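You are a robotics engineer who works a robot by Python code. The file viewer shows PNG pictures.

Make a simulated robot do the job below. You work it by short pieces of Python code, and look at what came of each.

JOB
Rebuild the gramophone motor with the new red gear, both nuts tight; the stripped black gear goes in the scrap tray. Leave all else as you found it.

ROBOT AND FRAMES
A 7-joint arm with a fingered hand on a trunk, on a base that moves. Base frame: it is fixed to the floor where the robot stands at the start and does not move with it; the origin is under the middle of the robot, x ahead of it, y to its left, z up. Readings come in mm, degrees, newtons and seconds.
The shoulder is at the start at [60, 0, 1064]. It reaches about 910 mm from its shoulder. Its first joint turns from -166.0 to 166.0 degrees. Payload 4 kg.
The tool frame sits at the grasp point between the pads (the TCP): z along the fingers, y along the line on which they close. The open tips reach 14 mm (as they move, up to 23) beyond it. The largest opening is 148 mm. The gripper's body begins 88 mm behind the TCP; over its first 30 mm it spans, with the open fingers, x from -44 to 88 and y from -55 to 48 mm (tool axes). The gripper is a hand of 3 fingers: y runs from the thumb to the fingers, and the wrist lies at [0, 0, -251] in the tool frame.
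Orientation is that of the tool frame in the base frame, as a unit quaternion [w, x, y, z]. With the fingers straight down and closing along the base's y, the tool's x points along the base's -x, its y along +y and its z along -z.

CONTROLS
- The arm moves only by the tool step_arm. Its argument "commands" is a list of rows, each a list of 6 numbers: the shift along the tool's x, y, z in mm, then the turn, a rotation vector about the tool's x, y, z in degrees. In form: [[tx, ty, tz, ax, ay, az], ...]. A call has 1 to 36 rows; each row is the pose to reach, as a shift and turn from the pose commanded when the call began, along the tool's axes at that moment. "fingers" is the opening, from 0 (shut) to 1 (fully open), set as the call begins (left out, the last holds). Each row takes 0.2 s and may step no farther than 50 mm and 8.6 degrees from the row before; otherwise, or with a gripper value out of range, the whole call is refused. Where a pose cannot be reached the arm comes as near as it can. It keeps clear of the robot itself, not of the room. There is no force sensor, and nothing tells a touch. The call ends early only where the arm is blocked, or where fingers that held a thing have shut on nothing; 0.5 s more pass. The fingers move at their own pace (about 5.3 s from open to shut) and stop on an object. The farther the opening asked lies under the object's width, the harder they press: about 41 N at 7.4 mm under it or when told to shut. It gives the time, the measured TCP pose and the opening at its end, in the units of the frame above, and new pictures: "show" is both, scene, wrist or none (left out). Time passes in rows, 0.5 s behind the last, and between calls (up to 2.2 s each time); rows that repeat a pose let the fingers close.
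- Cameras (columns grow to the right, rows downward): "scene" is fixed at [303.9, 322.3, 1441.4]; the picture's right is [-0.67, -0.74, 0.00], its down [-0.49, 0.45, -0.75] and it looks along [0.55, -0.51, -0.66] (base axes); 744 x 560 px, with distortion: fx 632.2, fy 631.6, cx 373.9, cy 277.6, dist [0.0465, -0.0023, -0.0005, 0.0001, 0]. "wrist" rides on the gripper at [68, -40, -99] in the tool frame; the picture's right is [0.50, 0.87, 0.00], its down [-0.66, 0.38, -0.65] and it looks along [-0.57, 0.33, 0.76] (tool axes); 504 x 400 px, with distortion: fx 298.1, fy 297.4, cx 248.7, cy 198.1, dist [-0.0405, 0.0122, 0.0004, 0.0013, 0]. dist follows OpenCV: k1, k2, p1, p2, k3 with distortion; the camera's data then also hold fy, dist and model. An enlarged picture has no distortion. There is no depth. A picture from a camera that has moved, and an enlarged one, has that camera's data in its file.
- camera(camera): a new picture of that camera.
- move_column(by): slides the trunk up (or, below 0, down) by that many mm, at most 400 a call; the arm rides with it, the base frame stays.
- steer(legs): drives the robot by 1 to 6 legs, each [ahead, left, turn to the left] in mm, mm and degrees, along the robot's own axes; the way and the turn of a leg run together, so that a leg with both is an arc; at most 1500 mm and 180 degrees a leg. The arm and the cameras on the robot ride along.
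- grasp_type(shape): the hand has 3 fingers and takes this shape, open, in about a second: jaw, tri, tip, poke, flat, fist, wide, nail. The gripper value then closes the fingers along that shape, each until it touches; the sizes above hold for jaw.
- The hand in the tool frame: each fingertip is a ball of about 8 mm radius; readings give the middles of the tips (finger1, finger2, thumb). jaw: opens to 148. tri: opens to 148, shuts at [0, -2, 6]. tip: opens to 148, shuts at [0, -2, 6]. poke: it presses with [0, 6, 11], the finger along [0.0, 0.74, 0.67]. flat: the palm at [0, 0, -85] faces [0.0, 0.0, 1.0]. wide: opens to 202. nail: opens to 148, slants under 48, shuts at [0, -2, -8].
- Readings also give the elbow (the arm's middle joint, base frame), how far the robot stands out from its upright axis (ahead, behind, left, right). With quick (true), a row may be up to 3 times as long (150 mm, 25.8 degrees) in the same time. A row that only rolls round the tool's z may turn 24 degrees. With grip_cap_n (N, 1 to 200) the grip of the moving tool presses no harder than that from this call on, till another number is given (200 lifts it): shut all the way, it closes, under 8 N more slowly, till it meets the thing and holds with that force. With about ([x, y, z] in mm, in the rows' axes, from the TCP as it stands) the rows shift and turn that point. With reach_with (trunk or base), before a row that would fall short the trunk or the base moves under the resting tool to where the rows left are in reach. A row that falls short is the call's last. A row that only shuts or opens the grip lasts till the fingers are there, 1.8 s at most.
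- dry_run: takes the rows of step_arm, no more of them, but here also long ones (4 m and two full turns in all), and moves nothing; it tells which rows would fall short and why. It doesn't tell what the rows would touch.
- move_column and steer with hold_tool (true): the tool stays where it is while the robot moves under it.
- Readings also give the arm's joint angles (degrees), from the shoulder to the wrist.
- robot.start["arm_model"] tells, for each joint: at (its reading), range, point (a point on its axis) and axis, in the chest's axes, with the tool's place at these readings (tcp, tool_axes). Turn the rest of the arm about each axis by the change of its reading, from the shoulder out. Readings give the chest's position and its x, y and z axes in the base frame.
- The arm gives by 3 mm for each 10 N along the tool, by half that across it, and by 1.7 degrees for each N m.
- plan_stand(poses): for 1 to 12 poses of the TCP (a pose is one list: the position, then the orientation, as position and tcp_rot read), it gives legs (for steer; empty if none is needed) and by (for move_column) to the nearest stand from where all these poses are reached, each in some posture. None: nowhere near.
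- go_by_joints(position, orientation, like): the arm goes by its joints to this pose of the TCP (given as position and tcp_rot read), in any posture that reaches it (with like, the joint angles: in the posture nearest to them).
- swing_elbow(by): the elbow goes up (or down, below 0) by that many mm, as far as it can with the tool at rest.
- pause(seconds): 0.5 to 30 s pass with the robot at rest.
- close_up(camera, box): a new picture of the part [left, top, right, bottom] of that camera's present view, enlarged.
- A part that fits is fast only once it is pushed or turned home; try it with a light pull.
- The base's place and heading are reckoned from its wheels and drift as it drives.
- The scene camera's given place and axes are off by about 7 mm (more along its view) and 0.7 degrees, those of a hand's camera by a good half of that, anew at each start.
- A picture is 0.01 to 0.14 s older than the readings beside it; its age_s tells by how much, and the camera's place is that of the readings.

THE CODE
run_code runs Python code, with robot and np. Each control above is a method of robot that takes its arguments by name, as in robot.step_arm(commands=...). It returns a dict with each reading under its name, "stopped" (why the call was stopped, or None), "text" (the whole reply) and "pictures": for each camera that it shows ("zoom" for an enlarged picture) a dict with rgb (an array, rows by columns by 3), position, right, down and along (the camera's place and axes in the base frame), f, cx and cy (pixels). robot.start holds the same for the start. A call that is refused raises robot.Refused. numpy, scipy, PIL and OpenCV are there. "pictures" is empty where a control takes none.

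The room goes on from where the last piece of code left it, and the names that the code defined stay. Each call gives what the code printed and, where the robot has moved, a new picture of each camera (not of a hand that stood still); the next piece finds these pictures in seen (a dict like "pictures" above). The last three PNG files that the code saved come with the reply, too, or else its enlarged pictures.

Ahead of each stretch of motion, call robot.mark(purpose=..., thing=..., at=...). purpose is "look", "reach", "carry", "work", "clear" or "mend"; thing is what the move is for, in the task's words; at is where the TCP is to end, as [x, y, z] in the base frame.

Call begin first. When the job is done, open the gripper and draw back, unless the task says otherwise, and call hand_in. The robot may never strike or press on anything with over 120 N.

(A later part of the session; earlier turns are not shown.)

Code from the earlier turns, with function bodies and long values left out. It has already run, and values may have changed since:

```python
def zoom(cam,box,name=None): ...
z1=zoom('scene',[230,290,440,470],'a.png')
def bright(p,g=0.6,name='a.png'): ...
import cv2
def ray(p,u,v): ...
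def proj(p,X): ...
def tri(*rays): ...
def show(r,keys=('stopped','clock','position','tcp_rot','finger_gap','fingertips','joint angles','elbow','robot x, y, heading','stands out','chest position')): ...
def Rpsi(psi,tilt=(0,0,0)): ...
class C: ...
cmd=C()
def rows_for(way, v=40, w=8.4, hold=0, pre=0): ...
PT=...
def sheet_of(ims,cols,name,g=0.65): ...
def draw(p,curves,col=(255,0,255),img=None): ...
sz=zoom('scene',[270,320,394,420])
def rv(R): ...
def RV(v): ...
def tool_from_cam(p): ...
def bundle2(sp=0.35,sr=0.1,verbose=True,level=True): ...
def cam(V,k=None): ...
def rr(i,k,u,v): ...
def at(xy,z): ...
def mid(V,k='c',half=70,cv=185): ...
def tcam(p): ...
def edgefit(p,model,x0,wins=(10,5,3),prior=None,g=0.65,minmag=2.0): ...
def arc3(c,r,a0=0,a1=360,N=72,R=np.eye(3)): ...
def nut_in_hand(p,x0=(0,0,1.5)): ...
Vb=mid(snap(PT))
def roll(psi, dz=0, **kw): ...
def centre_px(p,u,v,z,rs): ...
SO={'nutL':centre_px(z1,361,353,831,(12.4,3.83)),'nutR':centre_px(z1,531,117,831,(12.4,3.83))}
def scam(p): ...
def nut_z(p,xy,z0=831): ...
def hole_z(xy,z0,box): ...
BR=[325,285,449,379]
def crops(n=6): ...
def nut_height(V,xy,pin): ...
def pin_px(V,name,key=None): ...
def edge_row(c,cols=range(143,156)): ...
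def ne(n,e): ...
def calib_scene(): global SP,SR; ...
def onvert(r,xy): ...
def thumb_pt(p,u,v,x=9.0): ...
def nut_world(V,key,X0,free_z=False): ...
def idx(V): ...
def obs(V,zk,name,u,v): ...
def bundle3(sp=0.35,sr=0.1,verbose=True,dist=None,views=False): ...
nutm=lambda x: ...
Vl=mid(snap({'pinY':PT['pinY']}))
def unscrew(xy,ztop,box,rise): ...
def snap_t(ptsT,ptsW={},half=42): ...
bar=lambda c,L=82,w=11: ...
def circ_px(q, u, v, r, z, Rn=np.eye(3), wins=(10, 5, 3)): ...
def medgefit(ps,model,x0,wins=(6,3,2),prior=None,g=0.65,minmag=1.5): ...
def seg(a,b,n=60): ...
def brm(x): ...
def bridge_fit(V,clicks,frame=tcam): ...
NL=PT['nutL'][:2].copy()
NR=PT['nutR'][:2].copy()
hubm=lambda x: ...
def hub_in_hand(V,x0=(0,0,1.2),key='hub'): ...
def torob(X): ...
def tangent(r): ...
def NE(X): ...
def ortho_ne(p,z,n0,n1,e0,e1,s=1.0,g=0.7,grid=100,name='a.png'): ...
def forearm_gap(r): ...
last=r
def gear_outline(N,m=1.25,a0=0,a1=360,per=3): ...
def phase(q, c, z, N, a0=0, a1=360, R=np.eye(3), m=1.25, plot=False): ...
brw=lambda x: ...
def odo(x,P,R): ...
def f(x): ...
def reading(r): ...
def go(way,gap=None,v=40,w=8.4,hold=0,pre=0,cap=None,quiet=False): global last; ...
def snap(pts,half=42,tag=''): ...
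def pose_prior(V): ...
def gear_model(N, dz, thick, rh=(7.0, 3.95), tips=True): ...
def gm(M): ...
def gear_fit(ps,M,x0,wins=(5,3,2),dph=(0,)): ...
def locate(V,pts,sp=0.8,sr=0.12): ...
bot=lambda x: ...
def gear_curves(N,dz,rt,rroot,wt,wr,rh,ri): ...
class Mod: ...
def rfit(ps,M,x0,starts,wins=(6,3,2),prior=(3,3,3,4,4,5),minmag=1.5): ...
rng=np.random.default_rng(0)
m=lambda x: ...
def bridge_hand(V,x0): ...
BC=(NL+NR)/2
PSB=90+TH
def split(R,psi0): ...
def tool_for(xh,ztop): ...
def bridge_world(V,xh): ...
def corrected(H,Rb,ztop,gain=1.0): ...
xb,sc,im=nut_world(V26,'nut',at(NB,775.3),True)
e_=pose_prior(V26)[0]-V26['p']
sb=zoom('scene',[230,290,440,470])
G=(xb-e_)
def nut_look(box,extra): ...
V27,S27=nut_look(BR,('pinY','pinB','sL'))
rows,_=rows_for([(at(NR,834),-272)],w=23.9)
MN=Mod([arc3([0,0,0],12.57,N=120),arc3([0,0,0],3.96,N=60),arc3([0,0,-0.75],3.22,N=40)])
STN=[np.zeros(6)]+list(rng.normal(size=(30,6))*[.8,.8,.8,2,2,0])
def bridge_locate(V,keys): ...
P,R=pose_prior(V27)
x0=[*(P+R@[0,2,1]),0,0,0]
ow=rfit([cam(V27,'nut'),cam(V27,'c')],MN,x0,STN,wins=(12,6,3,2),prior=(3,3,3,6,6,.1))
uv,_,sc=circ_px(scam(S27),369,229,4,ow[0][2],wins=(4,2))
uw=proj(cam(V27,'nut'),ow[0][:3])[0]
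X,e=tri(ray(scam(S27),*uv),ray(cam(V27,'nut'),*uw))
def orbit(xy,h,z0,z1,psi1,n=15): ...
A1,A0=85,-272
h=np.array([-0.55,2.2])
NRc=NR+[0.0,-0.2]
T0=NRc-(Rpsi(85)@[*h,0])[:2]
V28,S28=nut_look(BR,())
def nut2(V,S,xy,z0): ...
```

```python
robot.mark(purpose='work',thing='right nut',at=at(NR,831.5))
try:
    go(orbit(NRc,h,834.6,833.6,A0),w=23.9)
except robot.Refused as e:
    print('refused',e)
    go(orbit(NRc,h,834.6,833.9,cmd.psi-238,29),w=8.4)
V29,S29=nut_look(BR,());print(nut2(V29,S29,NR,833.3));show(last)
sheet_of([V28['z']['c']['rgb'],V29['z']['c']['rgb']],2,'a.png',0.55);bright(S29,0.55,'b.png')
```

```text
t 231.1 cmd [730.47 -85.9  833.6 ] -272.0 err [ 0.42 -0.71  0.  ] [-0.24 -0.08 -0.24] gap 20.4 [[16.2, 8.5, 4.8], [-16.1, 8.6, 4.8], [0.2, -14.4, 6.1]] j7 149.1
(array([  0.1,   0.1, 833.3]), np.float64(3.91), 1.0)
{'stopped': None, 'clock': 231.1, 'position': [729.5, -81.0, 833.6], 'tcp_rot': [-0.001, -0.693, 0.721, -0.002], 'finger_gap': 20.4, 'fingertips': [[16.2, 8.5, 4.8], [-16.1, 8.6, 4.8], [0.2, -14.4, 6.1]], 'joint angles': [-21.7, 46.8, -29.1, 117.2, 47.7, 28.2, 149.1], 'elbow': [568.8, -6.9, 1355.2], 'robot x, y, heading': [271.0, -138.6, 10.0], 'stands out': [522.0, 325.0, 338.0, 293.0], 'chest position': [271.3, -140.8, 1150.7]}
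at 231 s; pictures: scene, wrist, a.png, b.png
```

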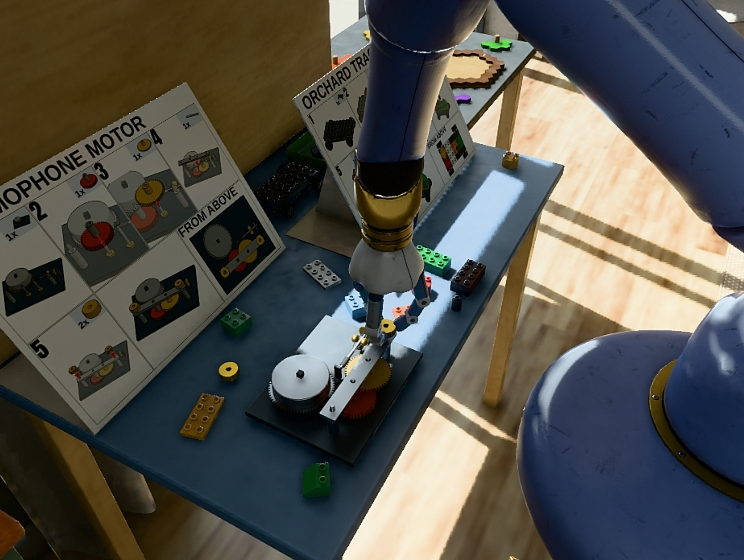

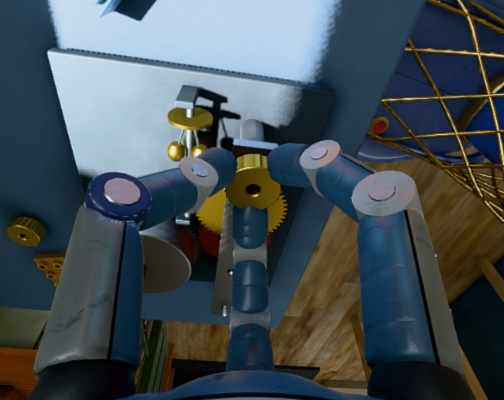

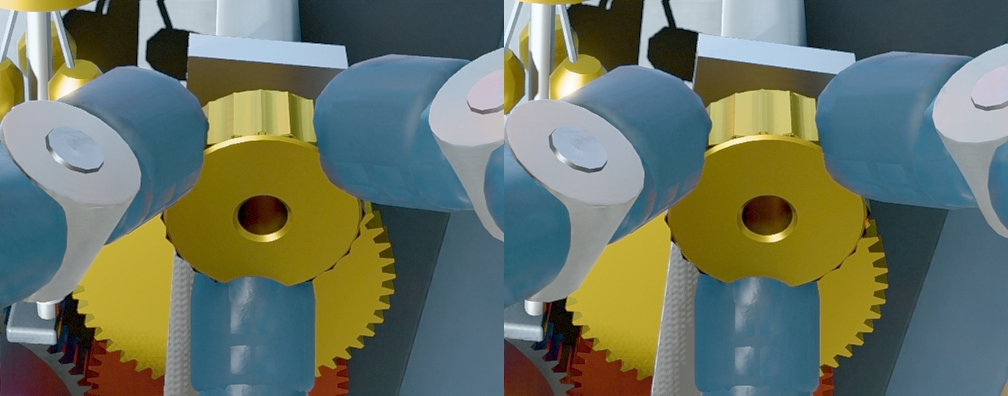

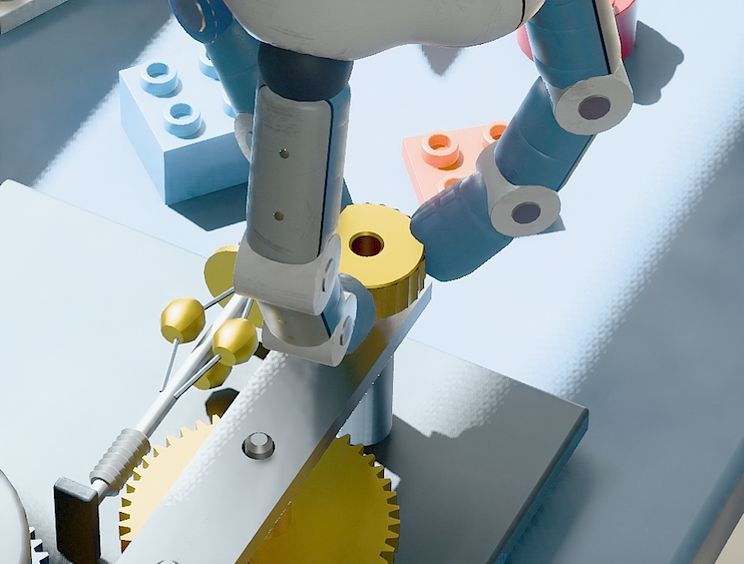

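```python
def screw(xy,xyc,ztop,box,gap=21,to=None):
    to=A0 if to is None else to
    go([(at(xyc,ztop+1.4),None),(None,A1)],gap=35,w=23.9,pre=1,cap=200,quiet=True)
    go([(at(xyc,ztop+1.4-(A1-to)/360),to)],gap=gap,w=23.9,pre=1)
    V,S=nut_look(box,());o=nut2(V,S,xy,ztop-(A1-to)/360);print('   nut',o);return o[0][2],V,S
z,V30,S30=screw(NR,NRc,833.3,BR)
assert abs(z-832.3)<0.35
z,V31,S31=screw(NR,NRc,832.3,BR)
sheet_of([V30['z']['c']['rgb'],V31['z']['c']['rgb']],2,'a.png',0.55);bright(S31,0.55,'b.png')
```

```text
t 240.6 cmd [728.29 -85.28 833.71] -272 err [ 0.6   0.56 -0.31] [-0.08  0.08  0.09] gap 22.6 [[16.2, 8.6, 5.1], [-15.0, 8.4, 5.5], [-0.1, -17.4, 6.4]] j7 149.4
   nut (array([  0.09,   0.1 , 832.31]), np.float64(3.91), 1.0)
t 249.5 cmd [728.29 -85.28 832.71] -272 err [ 0.1  -0.34  0.69] [-0.   -0.16 -0.07] gap 24.7 [[15.2, 7.8, 4.8], [-15.1, 9.3, 5.2], [-0.5, -17.9, 5.5]] j7 148.8
   nut (array([  0.07,   0.07, 831.33]), np.float64(3.89), 0.96)
at 250 s; pictures: scene, wrist, a.png, b.png
```

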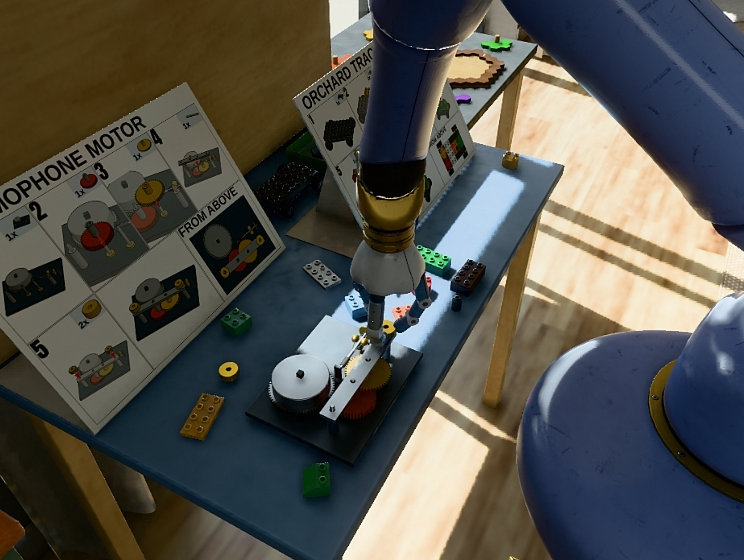

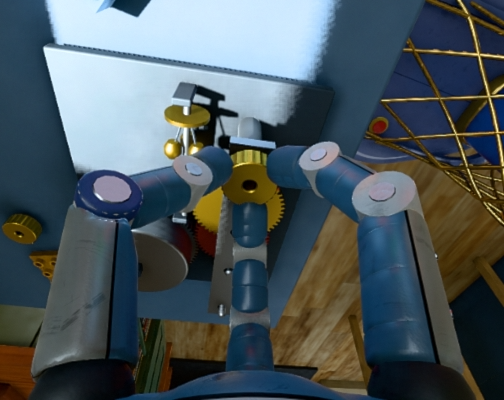

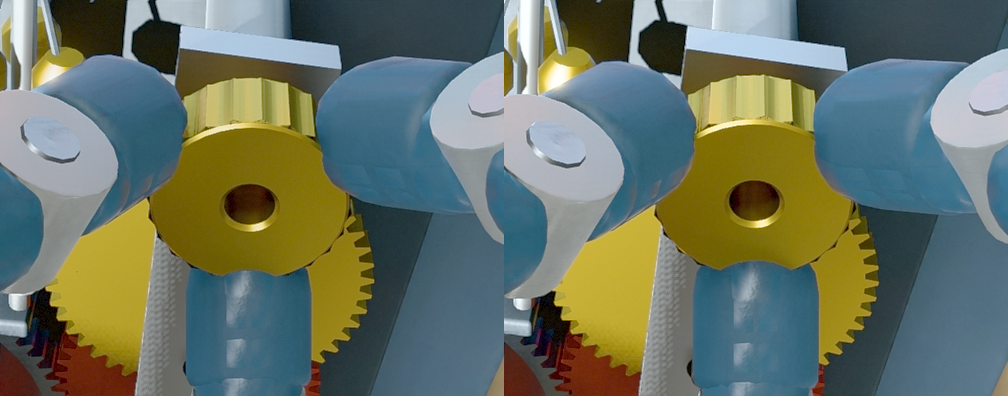

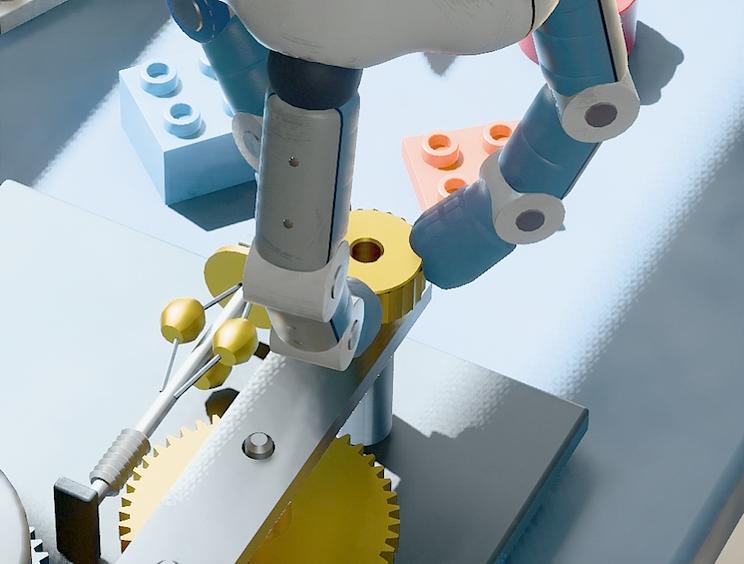

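```python
A1=135
z,V32,S32=screw(NR,NRc,831.35,BR,gap=17,to=-222)
def motor_shift():
    p=zoom('scene',[230,290,440,470]);out=[]
    for (u,v) in((95,385),(430,540),(645,200)):
        a=cv2.cvtColor(z1['rgb'],cv2.COLOR_RGB2GRAY)[v-18:v+18,u-18:u+18];b=cv2.cvtColor(p['rgb'],cv2.COLOR_RGB2GRAY)[v-24:v+24,u-24:u+24]
        m=cv2.matchTemplate(b,a,cv2.TM_CCOEFF_NORMED);j=np.unravel_index(m.argmax(),m.shape);out.append((int(j[1]-6),int(j[0]-6),round(float(m.max()),2)))
    return out
print(motor_shift())
sheet_of([V31['z']['nut']['rgb'],V32['z']['nut']['rgb']],2,'a.png',0.55);bright(S32,0.55,'b.png')
```

```text
t 259.5 cmd [728.29 -85.28 831.76] -222 err [ 0.6   0.26 -1.16] [-0.04 -0.11  0.2 ] gap 24.6 [[15.0, 9.3, 4.5], [-14.6, 9.5, 4.0], [-0.2, -16.9, 3.8]] j7 113.5
   nut (array([  0.09,   0.09, 830.35]), np.float64(3.92), 1.0)
[(0, 0, 1.0), (0, 0, 0.97), (0, 0, 1.0)]
at 259 s; pictures: scene, wrist, a.png, b.png
```

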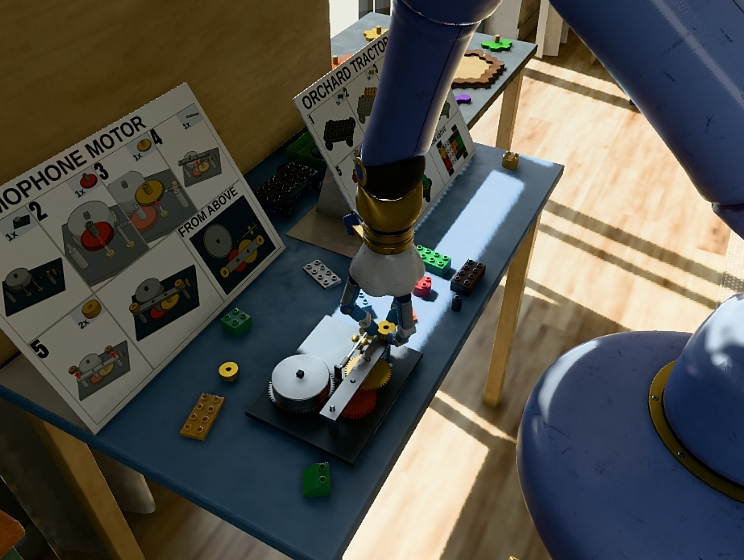

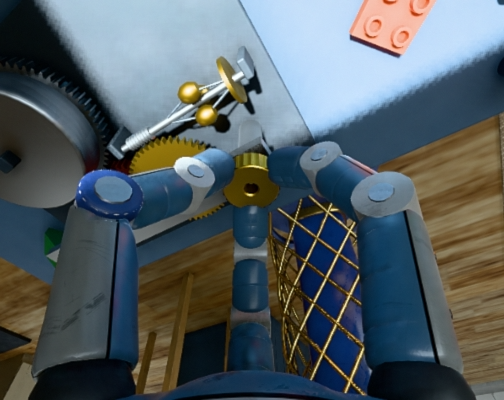

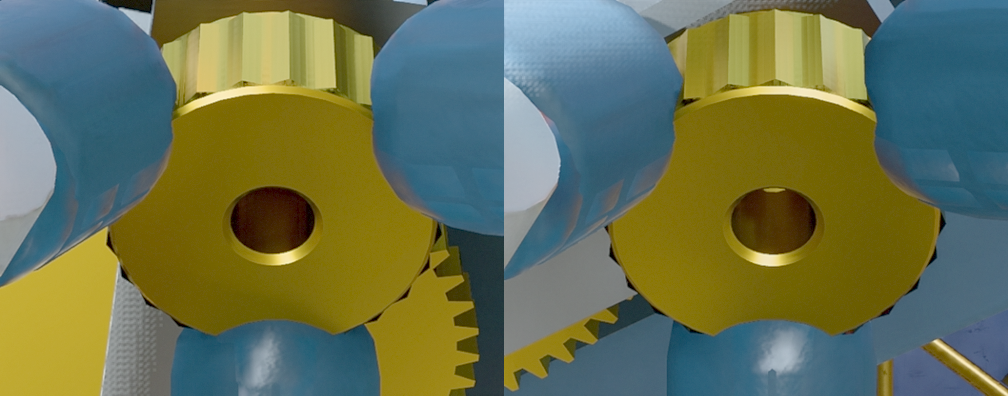

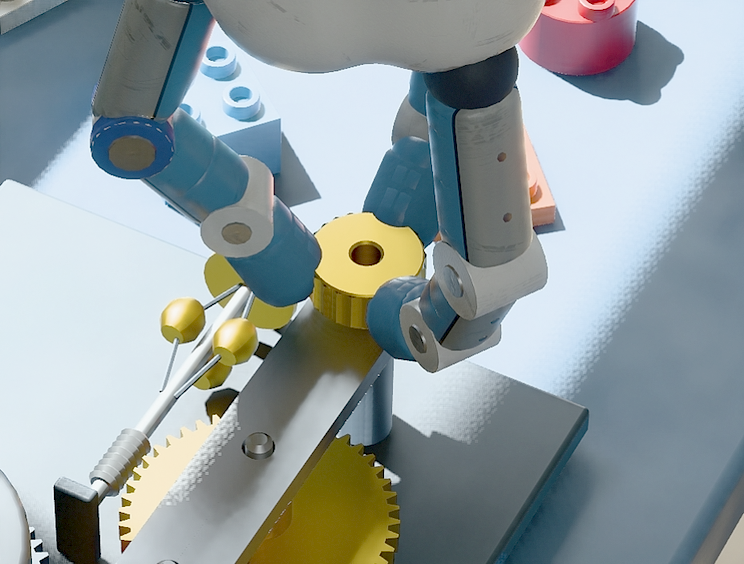

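```python
go([(at(NRc,831.6),-274)],w=11)
V33,S33=nut_look(BR,());print(nut2(V33,S33,NR,830.2),motor_shift())
print([l for l in last['text'].split('\n') if 'allow' in l])
sheet_of([V32['z']['c']['rgb'],V33['z']['c']['rgb'],V32['z']['nut']['rgb'],V33['z']['nut']['rgb']],2,'a.png',0.55);bright(S33,0.55,'b.png')
```

```text
t 261.0 cmd [728.29 -85.28 831.6 ] -274 err [ 0.5   0.16 -1.  ] [-0.17 -0.16 -0.02] gap 24.5 [[14.2, 7.9, 4.0], [-13.4, 8.8, 4.8], [-0.2, -16.9, 3.8]] j7 152.1
(array([  0.08,   0.08, 830.2 ]), np.float64(3.92), 1.0) [(0, 0, 1.0), (0, 0, 0.97), (0, 0, 1.0)]
["joints allow a turn about the tool's z of: [40.0, -360.0]"]
at 261 s; pictures: scene, wrist, a.png, b.png
```

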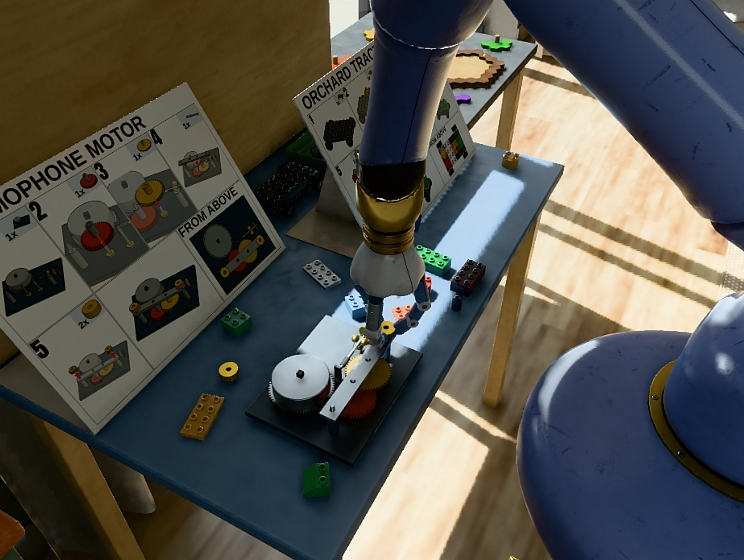

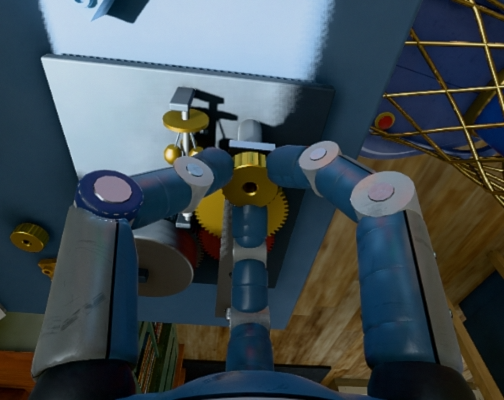

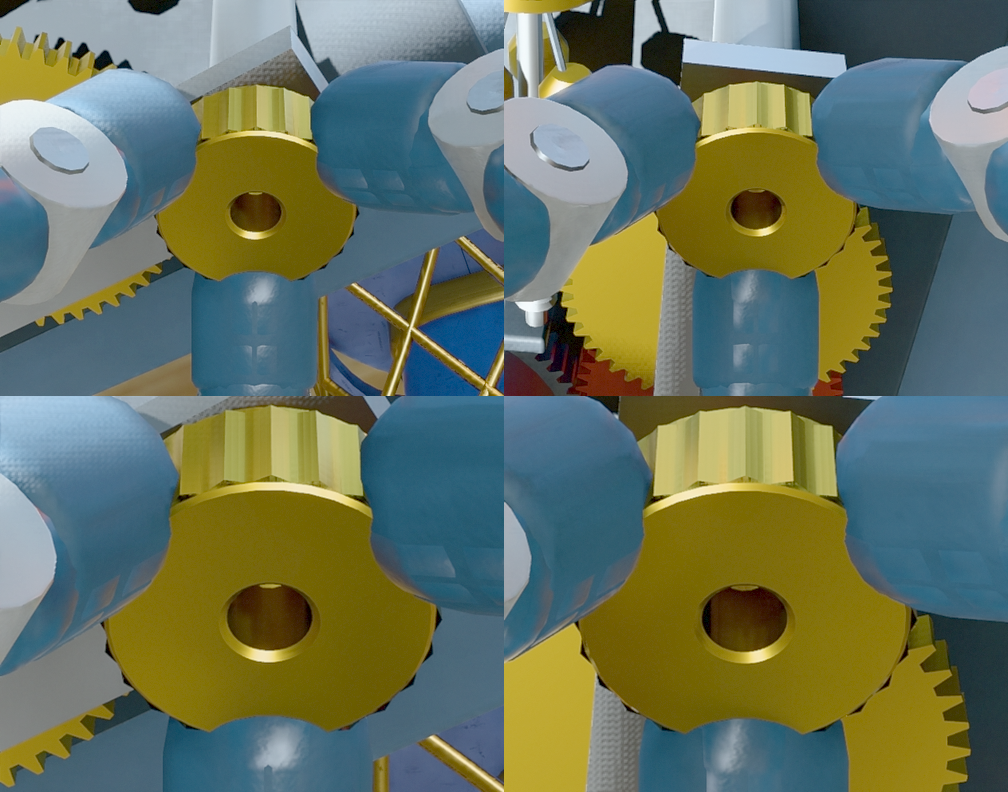

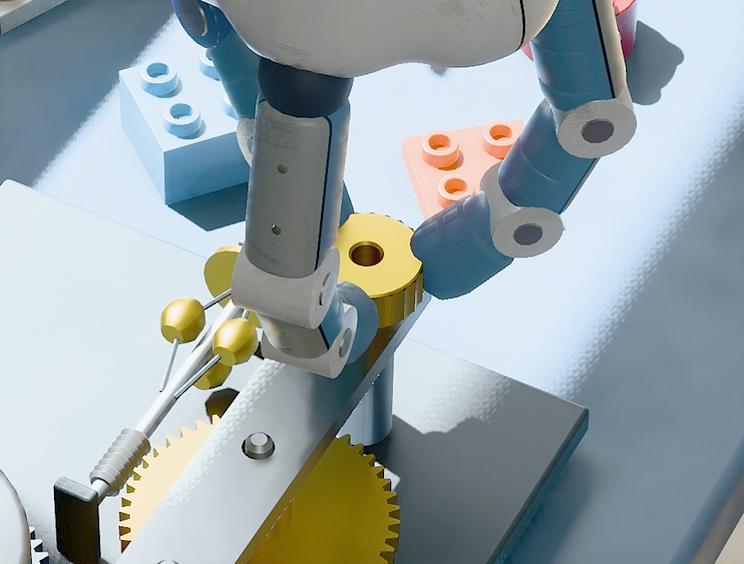

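```python
def knurl(V,key='nut',N=None):
    q=tcam(V['z'][key]);o=rfit([q],Mod([arc3([0,0,0],3.96,N=60),arc3([0,0,0.75],3.22,N=40)]),[0,0,1,0,0,0],[np.zeros(6)]+list(rng.normal(size=(14,6))*[.8,.8,0,0,0,0]),wins=(10,5,2),prior=(3,3,.01,.01,.01,.01))[0]
    t=np.radians(np.arange(0,360,0.25));rr_=np.linspace(12.3,14.2,40)
    P=o[:3]+np.stack([np.outer(rr_,np.cos(t)),np.outer(rr_,np.sin(t)),np.full((40,len(t)),0.9)],-1);uv=proj(q,P.reshape(-1,3)).reshape(40,-1,2).astype(np.float32)
    return cv2.resize(cv2.remap(q['rgb'],uv[...,0],uv[...,1],cv2.INTER_LINEAR),None,fx=1,fy=2)
go([(None,-296)],w=7.5)
V34,S34=nut_look(BR,());print(nut2(V34,S34,NR,830.2),motor_shift())
print([l for l in last['text'].split('\n') if 'allow' in l])
sheet_of([V33['z']['c']['rgb'],V34['z']['c']['rgb'],V33['z']['nut']['rgb'],V34['z']['nut']['rgb']],2,'a.png',0.55);sheet_of([knurl(V) for V in(V32,V33,V34)],1,'b.png')
sheet_of([cv2.resize(S['rgb'][200:350,295:445],None,fx=4,fy=4,interpolation=cv2.INTER_CUBIC) for S in(S33,S34)],2,'c.png')
```

```text
t 262.0 cmd [728.29 -85.28 831.6 ] -296 err [ 0.6   0.46 -1.3 ] [-0.13 -0.22 -0.11] gap 24.7 [[14.9, 7.7, 4.3], [-13.4, 9.1, 3.7], [-0.2, -16.9, 3.8]] j7 166.3
(array([  0.07,   0.07, 829.44]), np.float64(3.38), 0.82) [(0, 0, 1.0), (0, 0, 0.97), (0, 0, 1.0)]
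["joints allow a turn about the tool's z of: [20.0, -360.0]"]
at 262 s; pictures: scene, wrist, a.png, b.png, c.png
```

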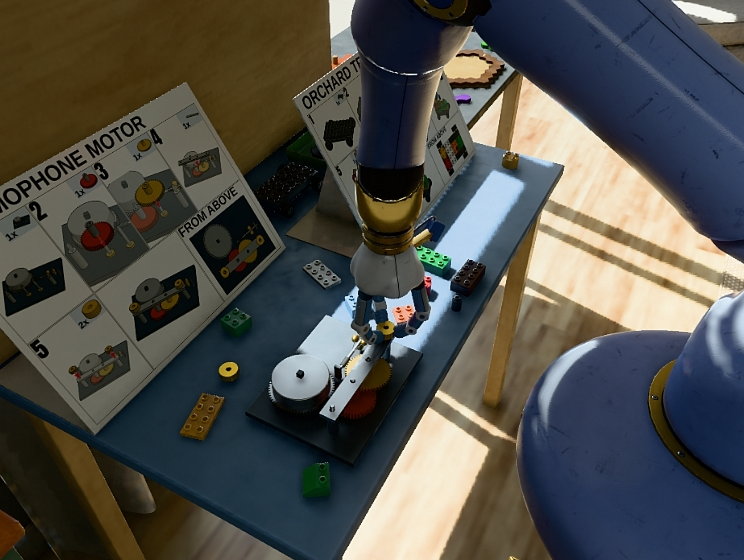

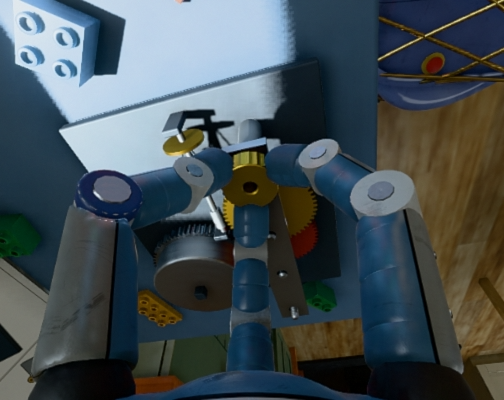

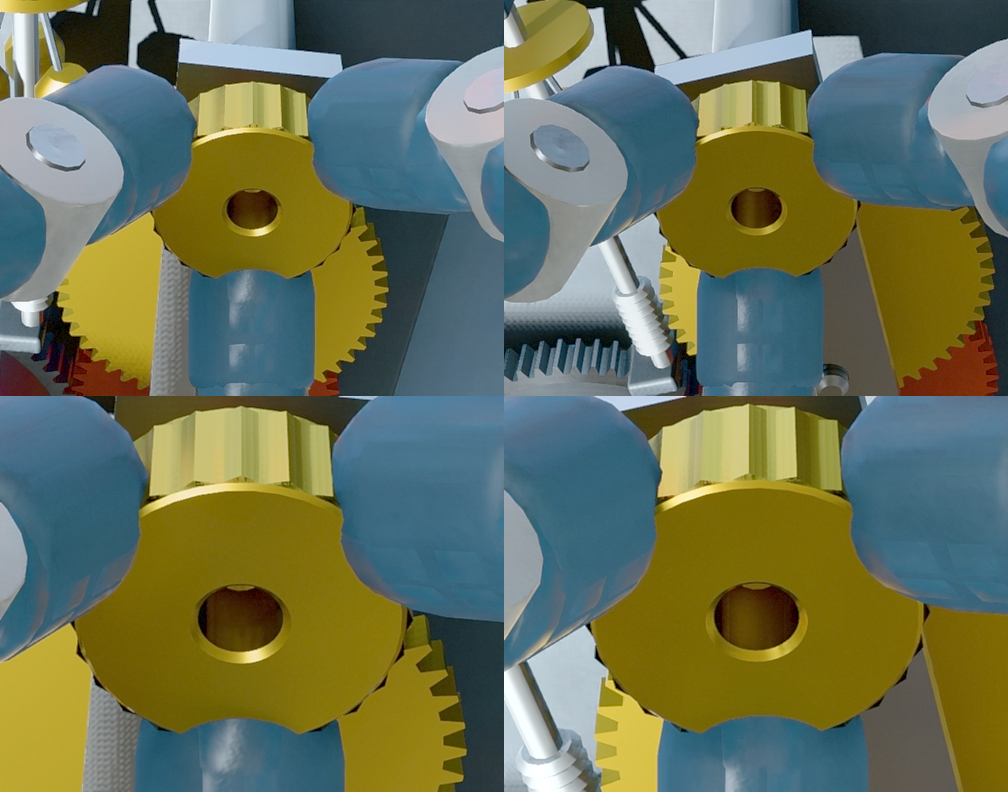

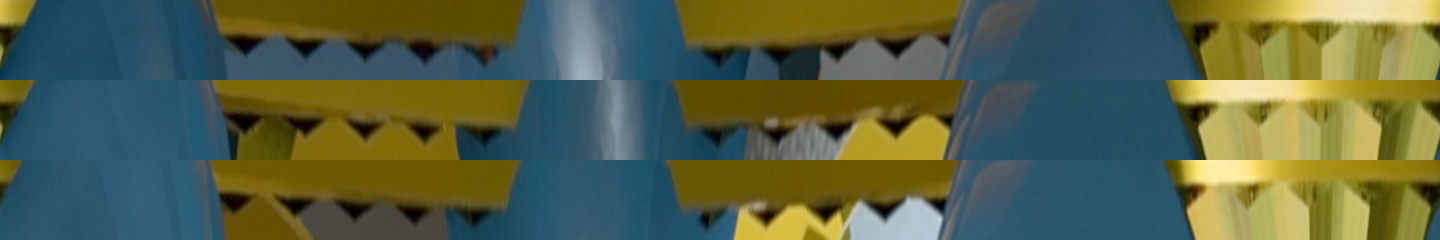

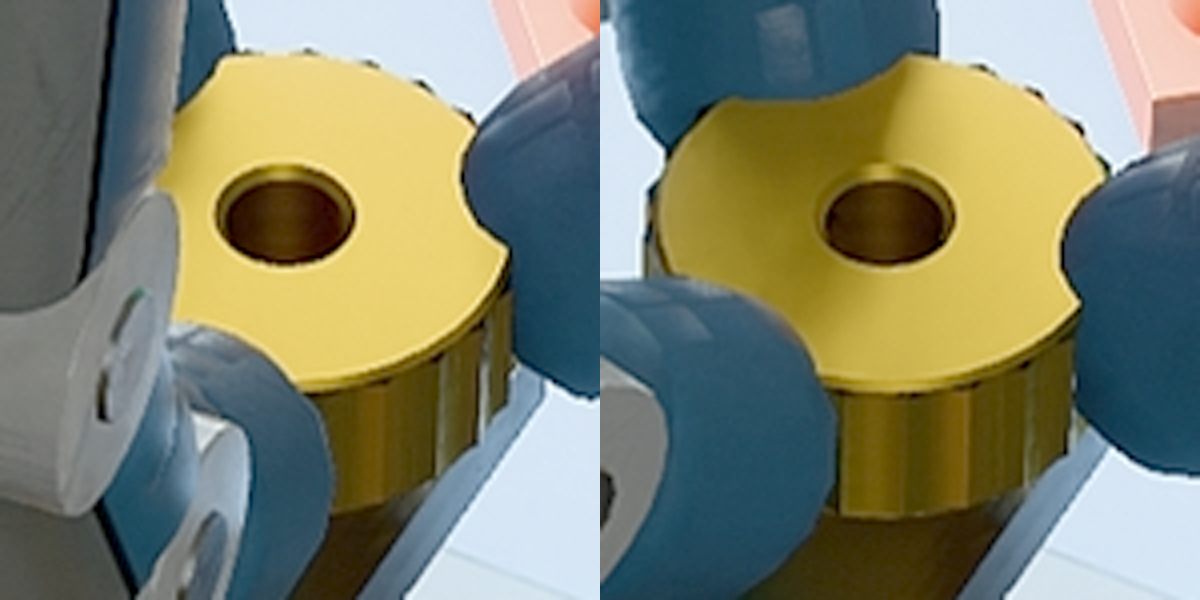

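```python
go([(None,-165)],gap=35,w=23.9,pre=1,quiet=True)
go([(at(NRc,831.9),None)],gap=14,pre=1)
V35,S35=nut_look(BR,())
go([(None,-187)],w=7.5)
V36,S36=nut_look(BR,());print(nut2(V36,S36,NR,830.2),motor_shift())
def cmp_nut(Vs_,Ss_,xy):
    sheet_of([V['z']['c']['rgb'] for V in Vs_],len(Vs_),'a.png',0.55);sheet_of([knurl(V) for V in Vs_],1,'b.png')
    u,v=proj(scam(Ss_[0]),at(xy,824))[0].astype(int)
    sheet_of([cv2.resize(S['rgb'][v-75:v+75,u-75:u+75],None,fx=3.5,fy=3.5,interpolation=cv2.INTER_CUBIC) for S in Ss_],len(Ss_),'c.png')
cmp_nut([V35,V36],[S34,S35,S36],NR)
```

```text
t 266.6 cmd [728.29 -85.28 831.9 ] -165 err [-0.    0.66 -1.2 ] [ 0.13 -0.1  -0.26] gap 22.4 [[15.1, 9.2, 4.9], [-15.4, 8.8, 5.0], [-0.3, -15.7, 3.5]] j7 68.3
t 267.6 cmd [728.29 -85.28 831.9 ] -187 err [-1.9   0.26 -1.3 ] [-0.24 -0.1   0.15] gap 21.9 [[19.2, 3.8, 5.2], [-10.3, 12.3, 4.7], [-0.3, -15.7, 3.5]] j7 82.8
(array([  0.08,   0.08, 830.18]), np.float64(3.93), 0.9) [(0, 0, 1.0), (0, 0, 0.94), (0, 0, 1.0)]
at 268 s; pictures: scene, wrist, a.png, b.png, c.png
```

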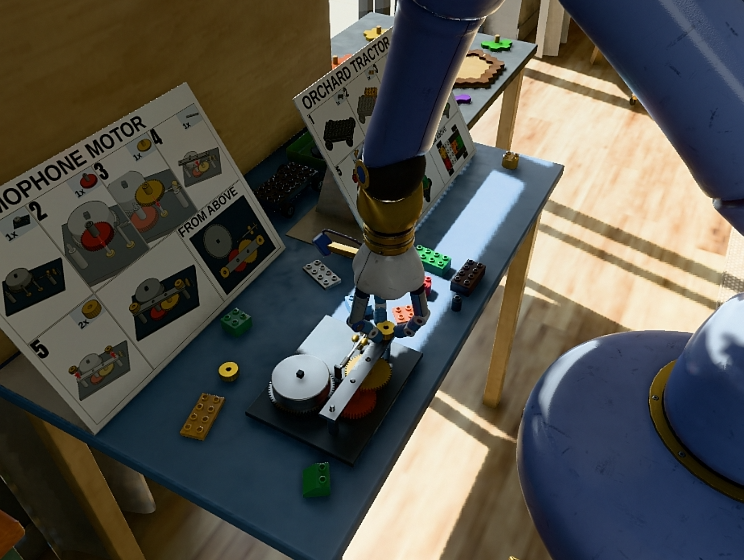

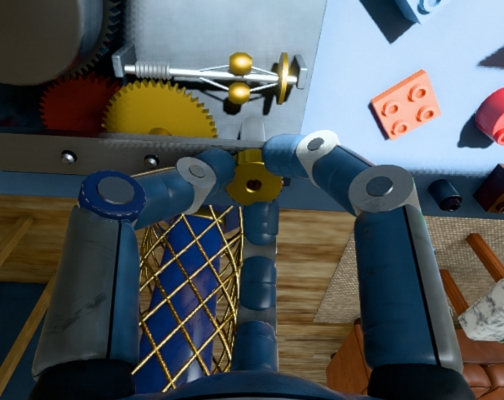

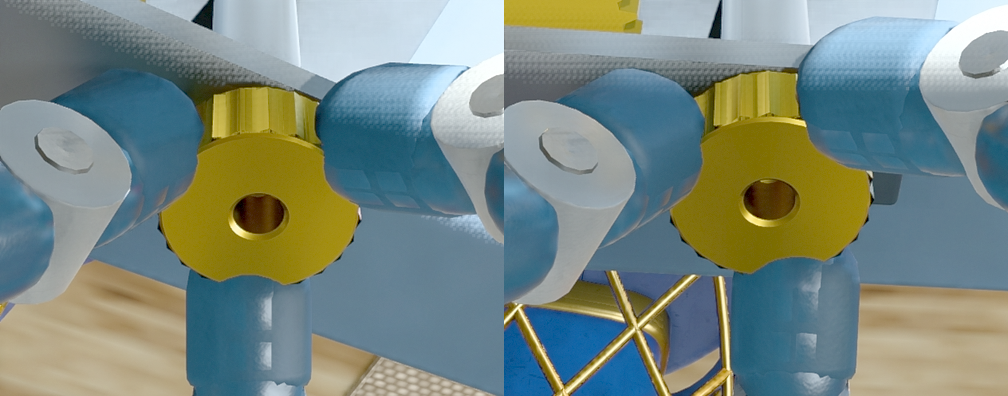

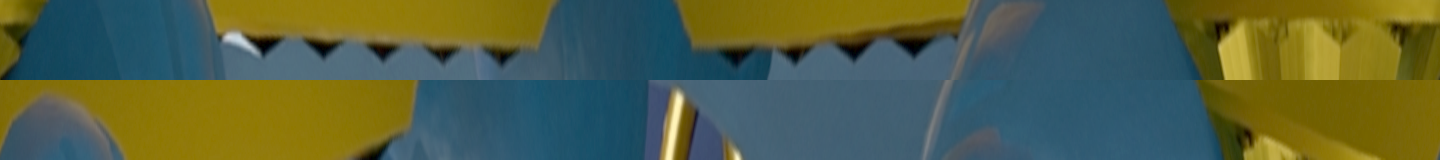

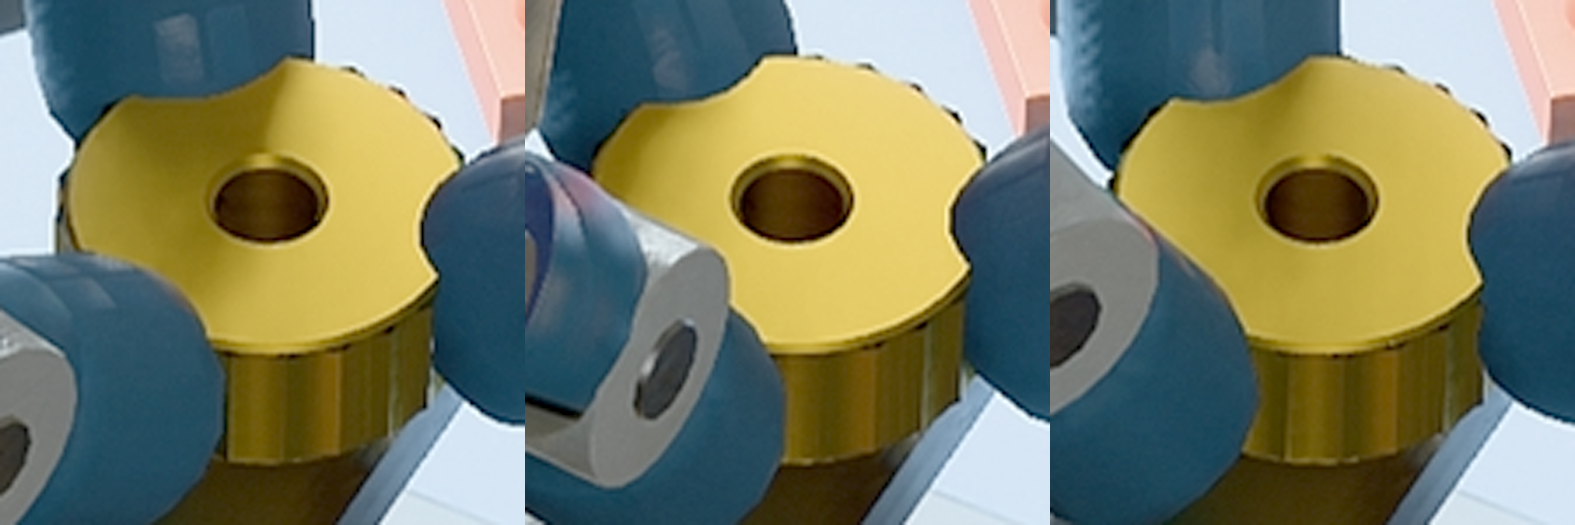

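```python
go([(None,-203)],w=5.5)
V37,S37=nut_look(BR,());print(nut2(V37,S37,NR,830.2),motor_shift())
def knurl_s(S,xy,ztop=830.2):
    t=np.radians(np.arange(40,250,0.15));zz=np.linspace(ztop+1,ztop-14,90)
    P=np.stack([xy[0]+13.3*np.cos(t)[None]+0*zz[:,None],xy[1]+13.3*np.sin(t)[None]+0*zz[:,None],zz[:,None]+0*t[None]],-1)
    uv=proj(scam(S),P.reshape(-1,3)).reshape(90,-1,2).astype(np.float32);return cv2.remap(S['rgb'],uv[...,0],uv[...,1],cv2.INTER_CUBIC)
cmp_nut([V36,V37],[S35,S36,S37],NR);sheet_of([knurl_s(S,NR) for S in(sz,S34,S35,S36,S37)],1,'b.png',0.5)
```

```text
t 268.6 cmd [728.29 -85.28 831.9 ] -203 err [-1.4   0.76 -1.8 ] [-0.22  0.05  0.08] gap 22.0 [[18.3, 5.6, 5.5], [-11.2, 10.7, 4.4], [-0.3, -15.7, 3.5]] j7 93.6
(array([  0.09,   0.09, 830.13]), np.float64(3.94), 1.0) [(0, 0, 1.0), (0, 0, 0.96), (0, 0, 1.0)]
at 269 s; pictures: scene, wrist, a.png, c.png, b.png
```

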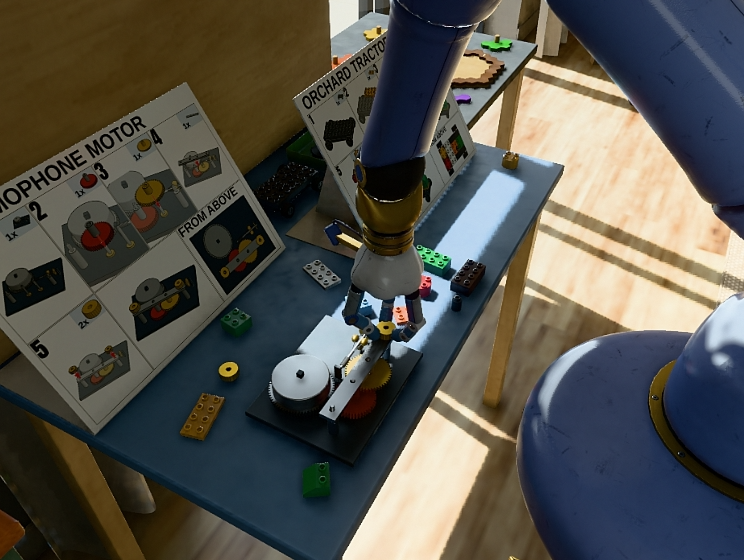

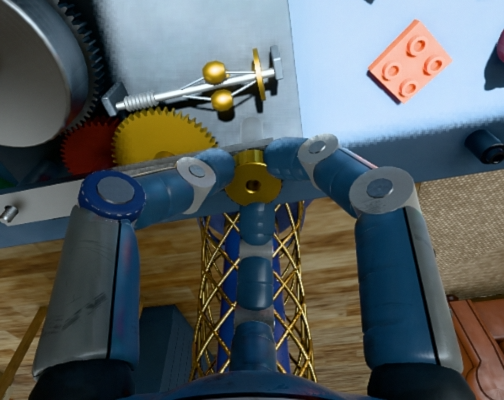

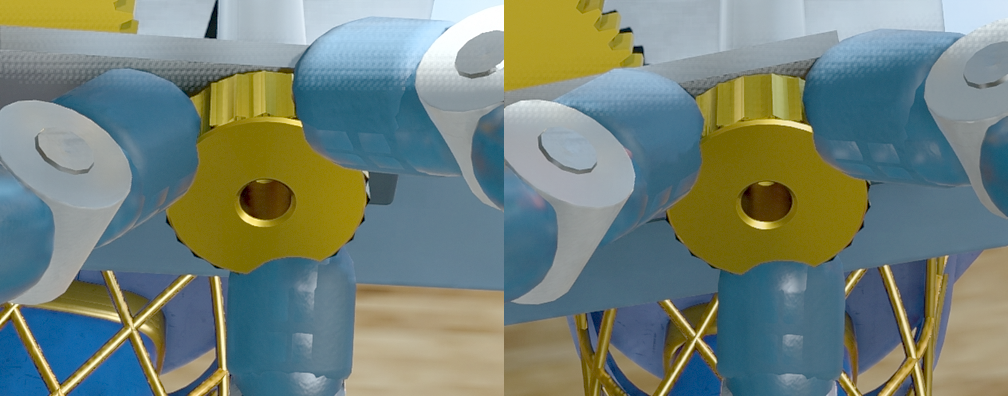

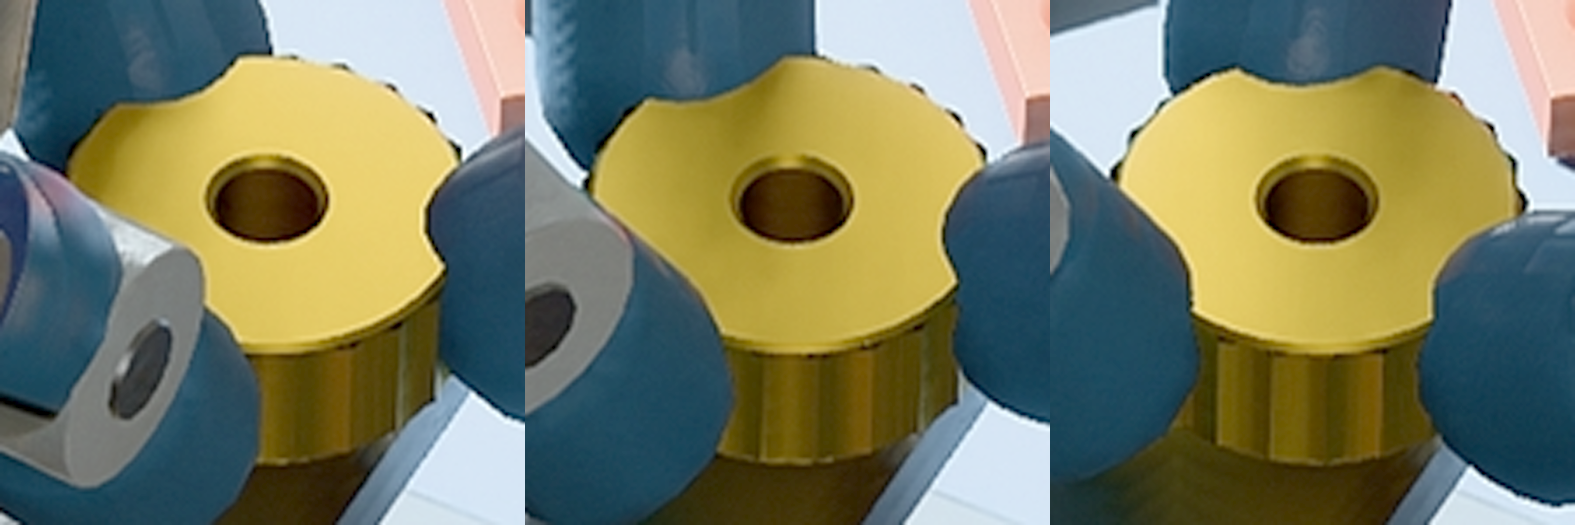

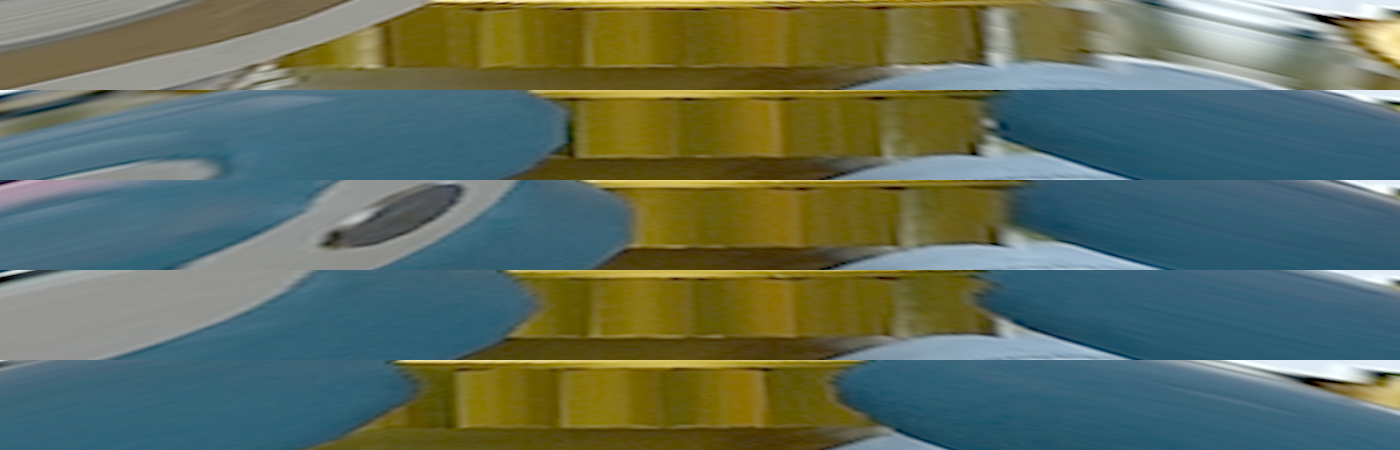

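```python
go([(None,-227)],w=6)
V38,S38=nut_look(BR,());print(nut2(V38,S38,NR,830.1),motor_shift())
cmp_nut([V37,V38],[S36,S37,S38],NR);sheet_of([knurl_s(S,NR) for S in(sz,S36,S37,S38)],1,'b.png',0.5)
print('start',nut2(None,sz,NR,830.1))
```

```text
t 269.9 cmd [728.29 -85.28 831.9 ] -227 err [-0.2   1.56 -1.6 ] [-0.06  0.15  0.73] gap 22.0 [[16.4, 7.1, 5.1], [-12.7, 8.9, 5.1], [-0.3, -15.7, 3.5]] j7 110.0
(array([  0.09,   0.09, 830.09]), np.float64(3.92), 1.0) [(0, 0, 1.0), (0, 0, 0.96), (0, 0, 1.0)]
start (array([  0.1 ,   0.1 , 830.25]), np.float64(3.89), 1.0)
at 270 s; pictures: scene, wrist, a.png, c.png, b.png
```

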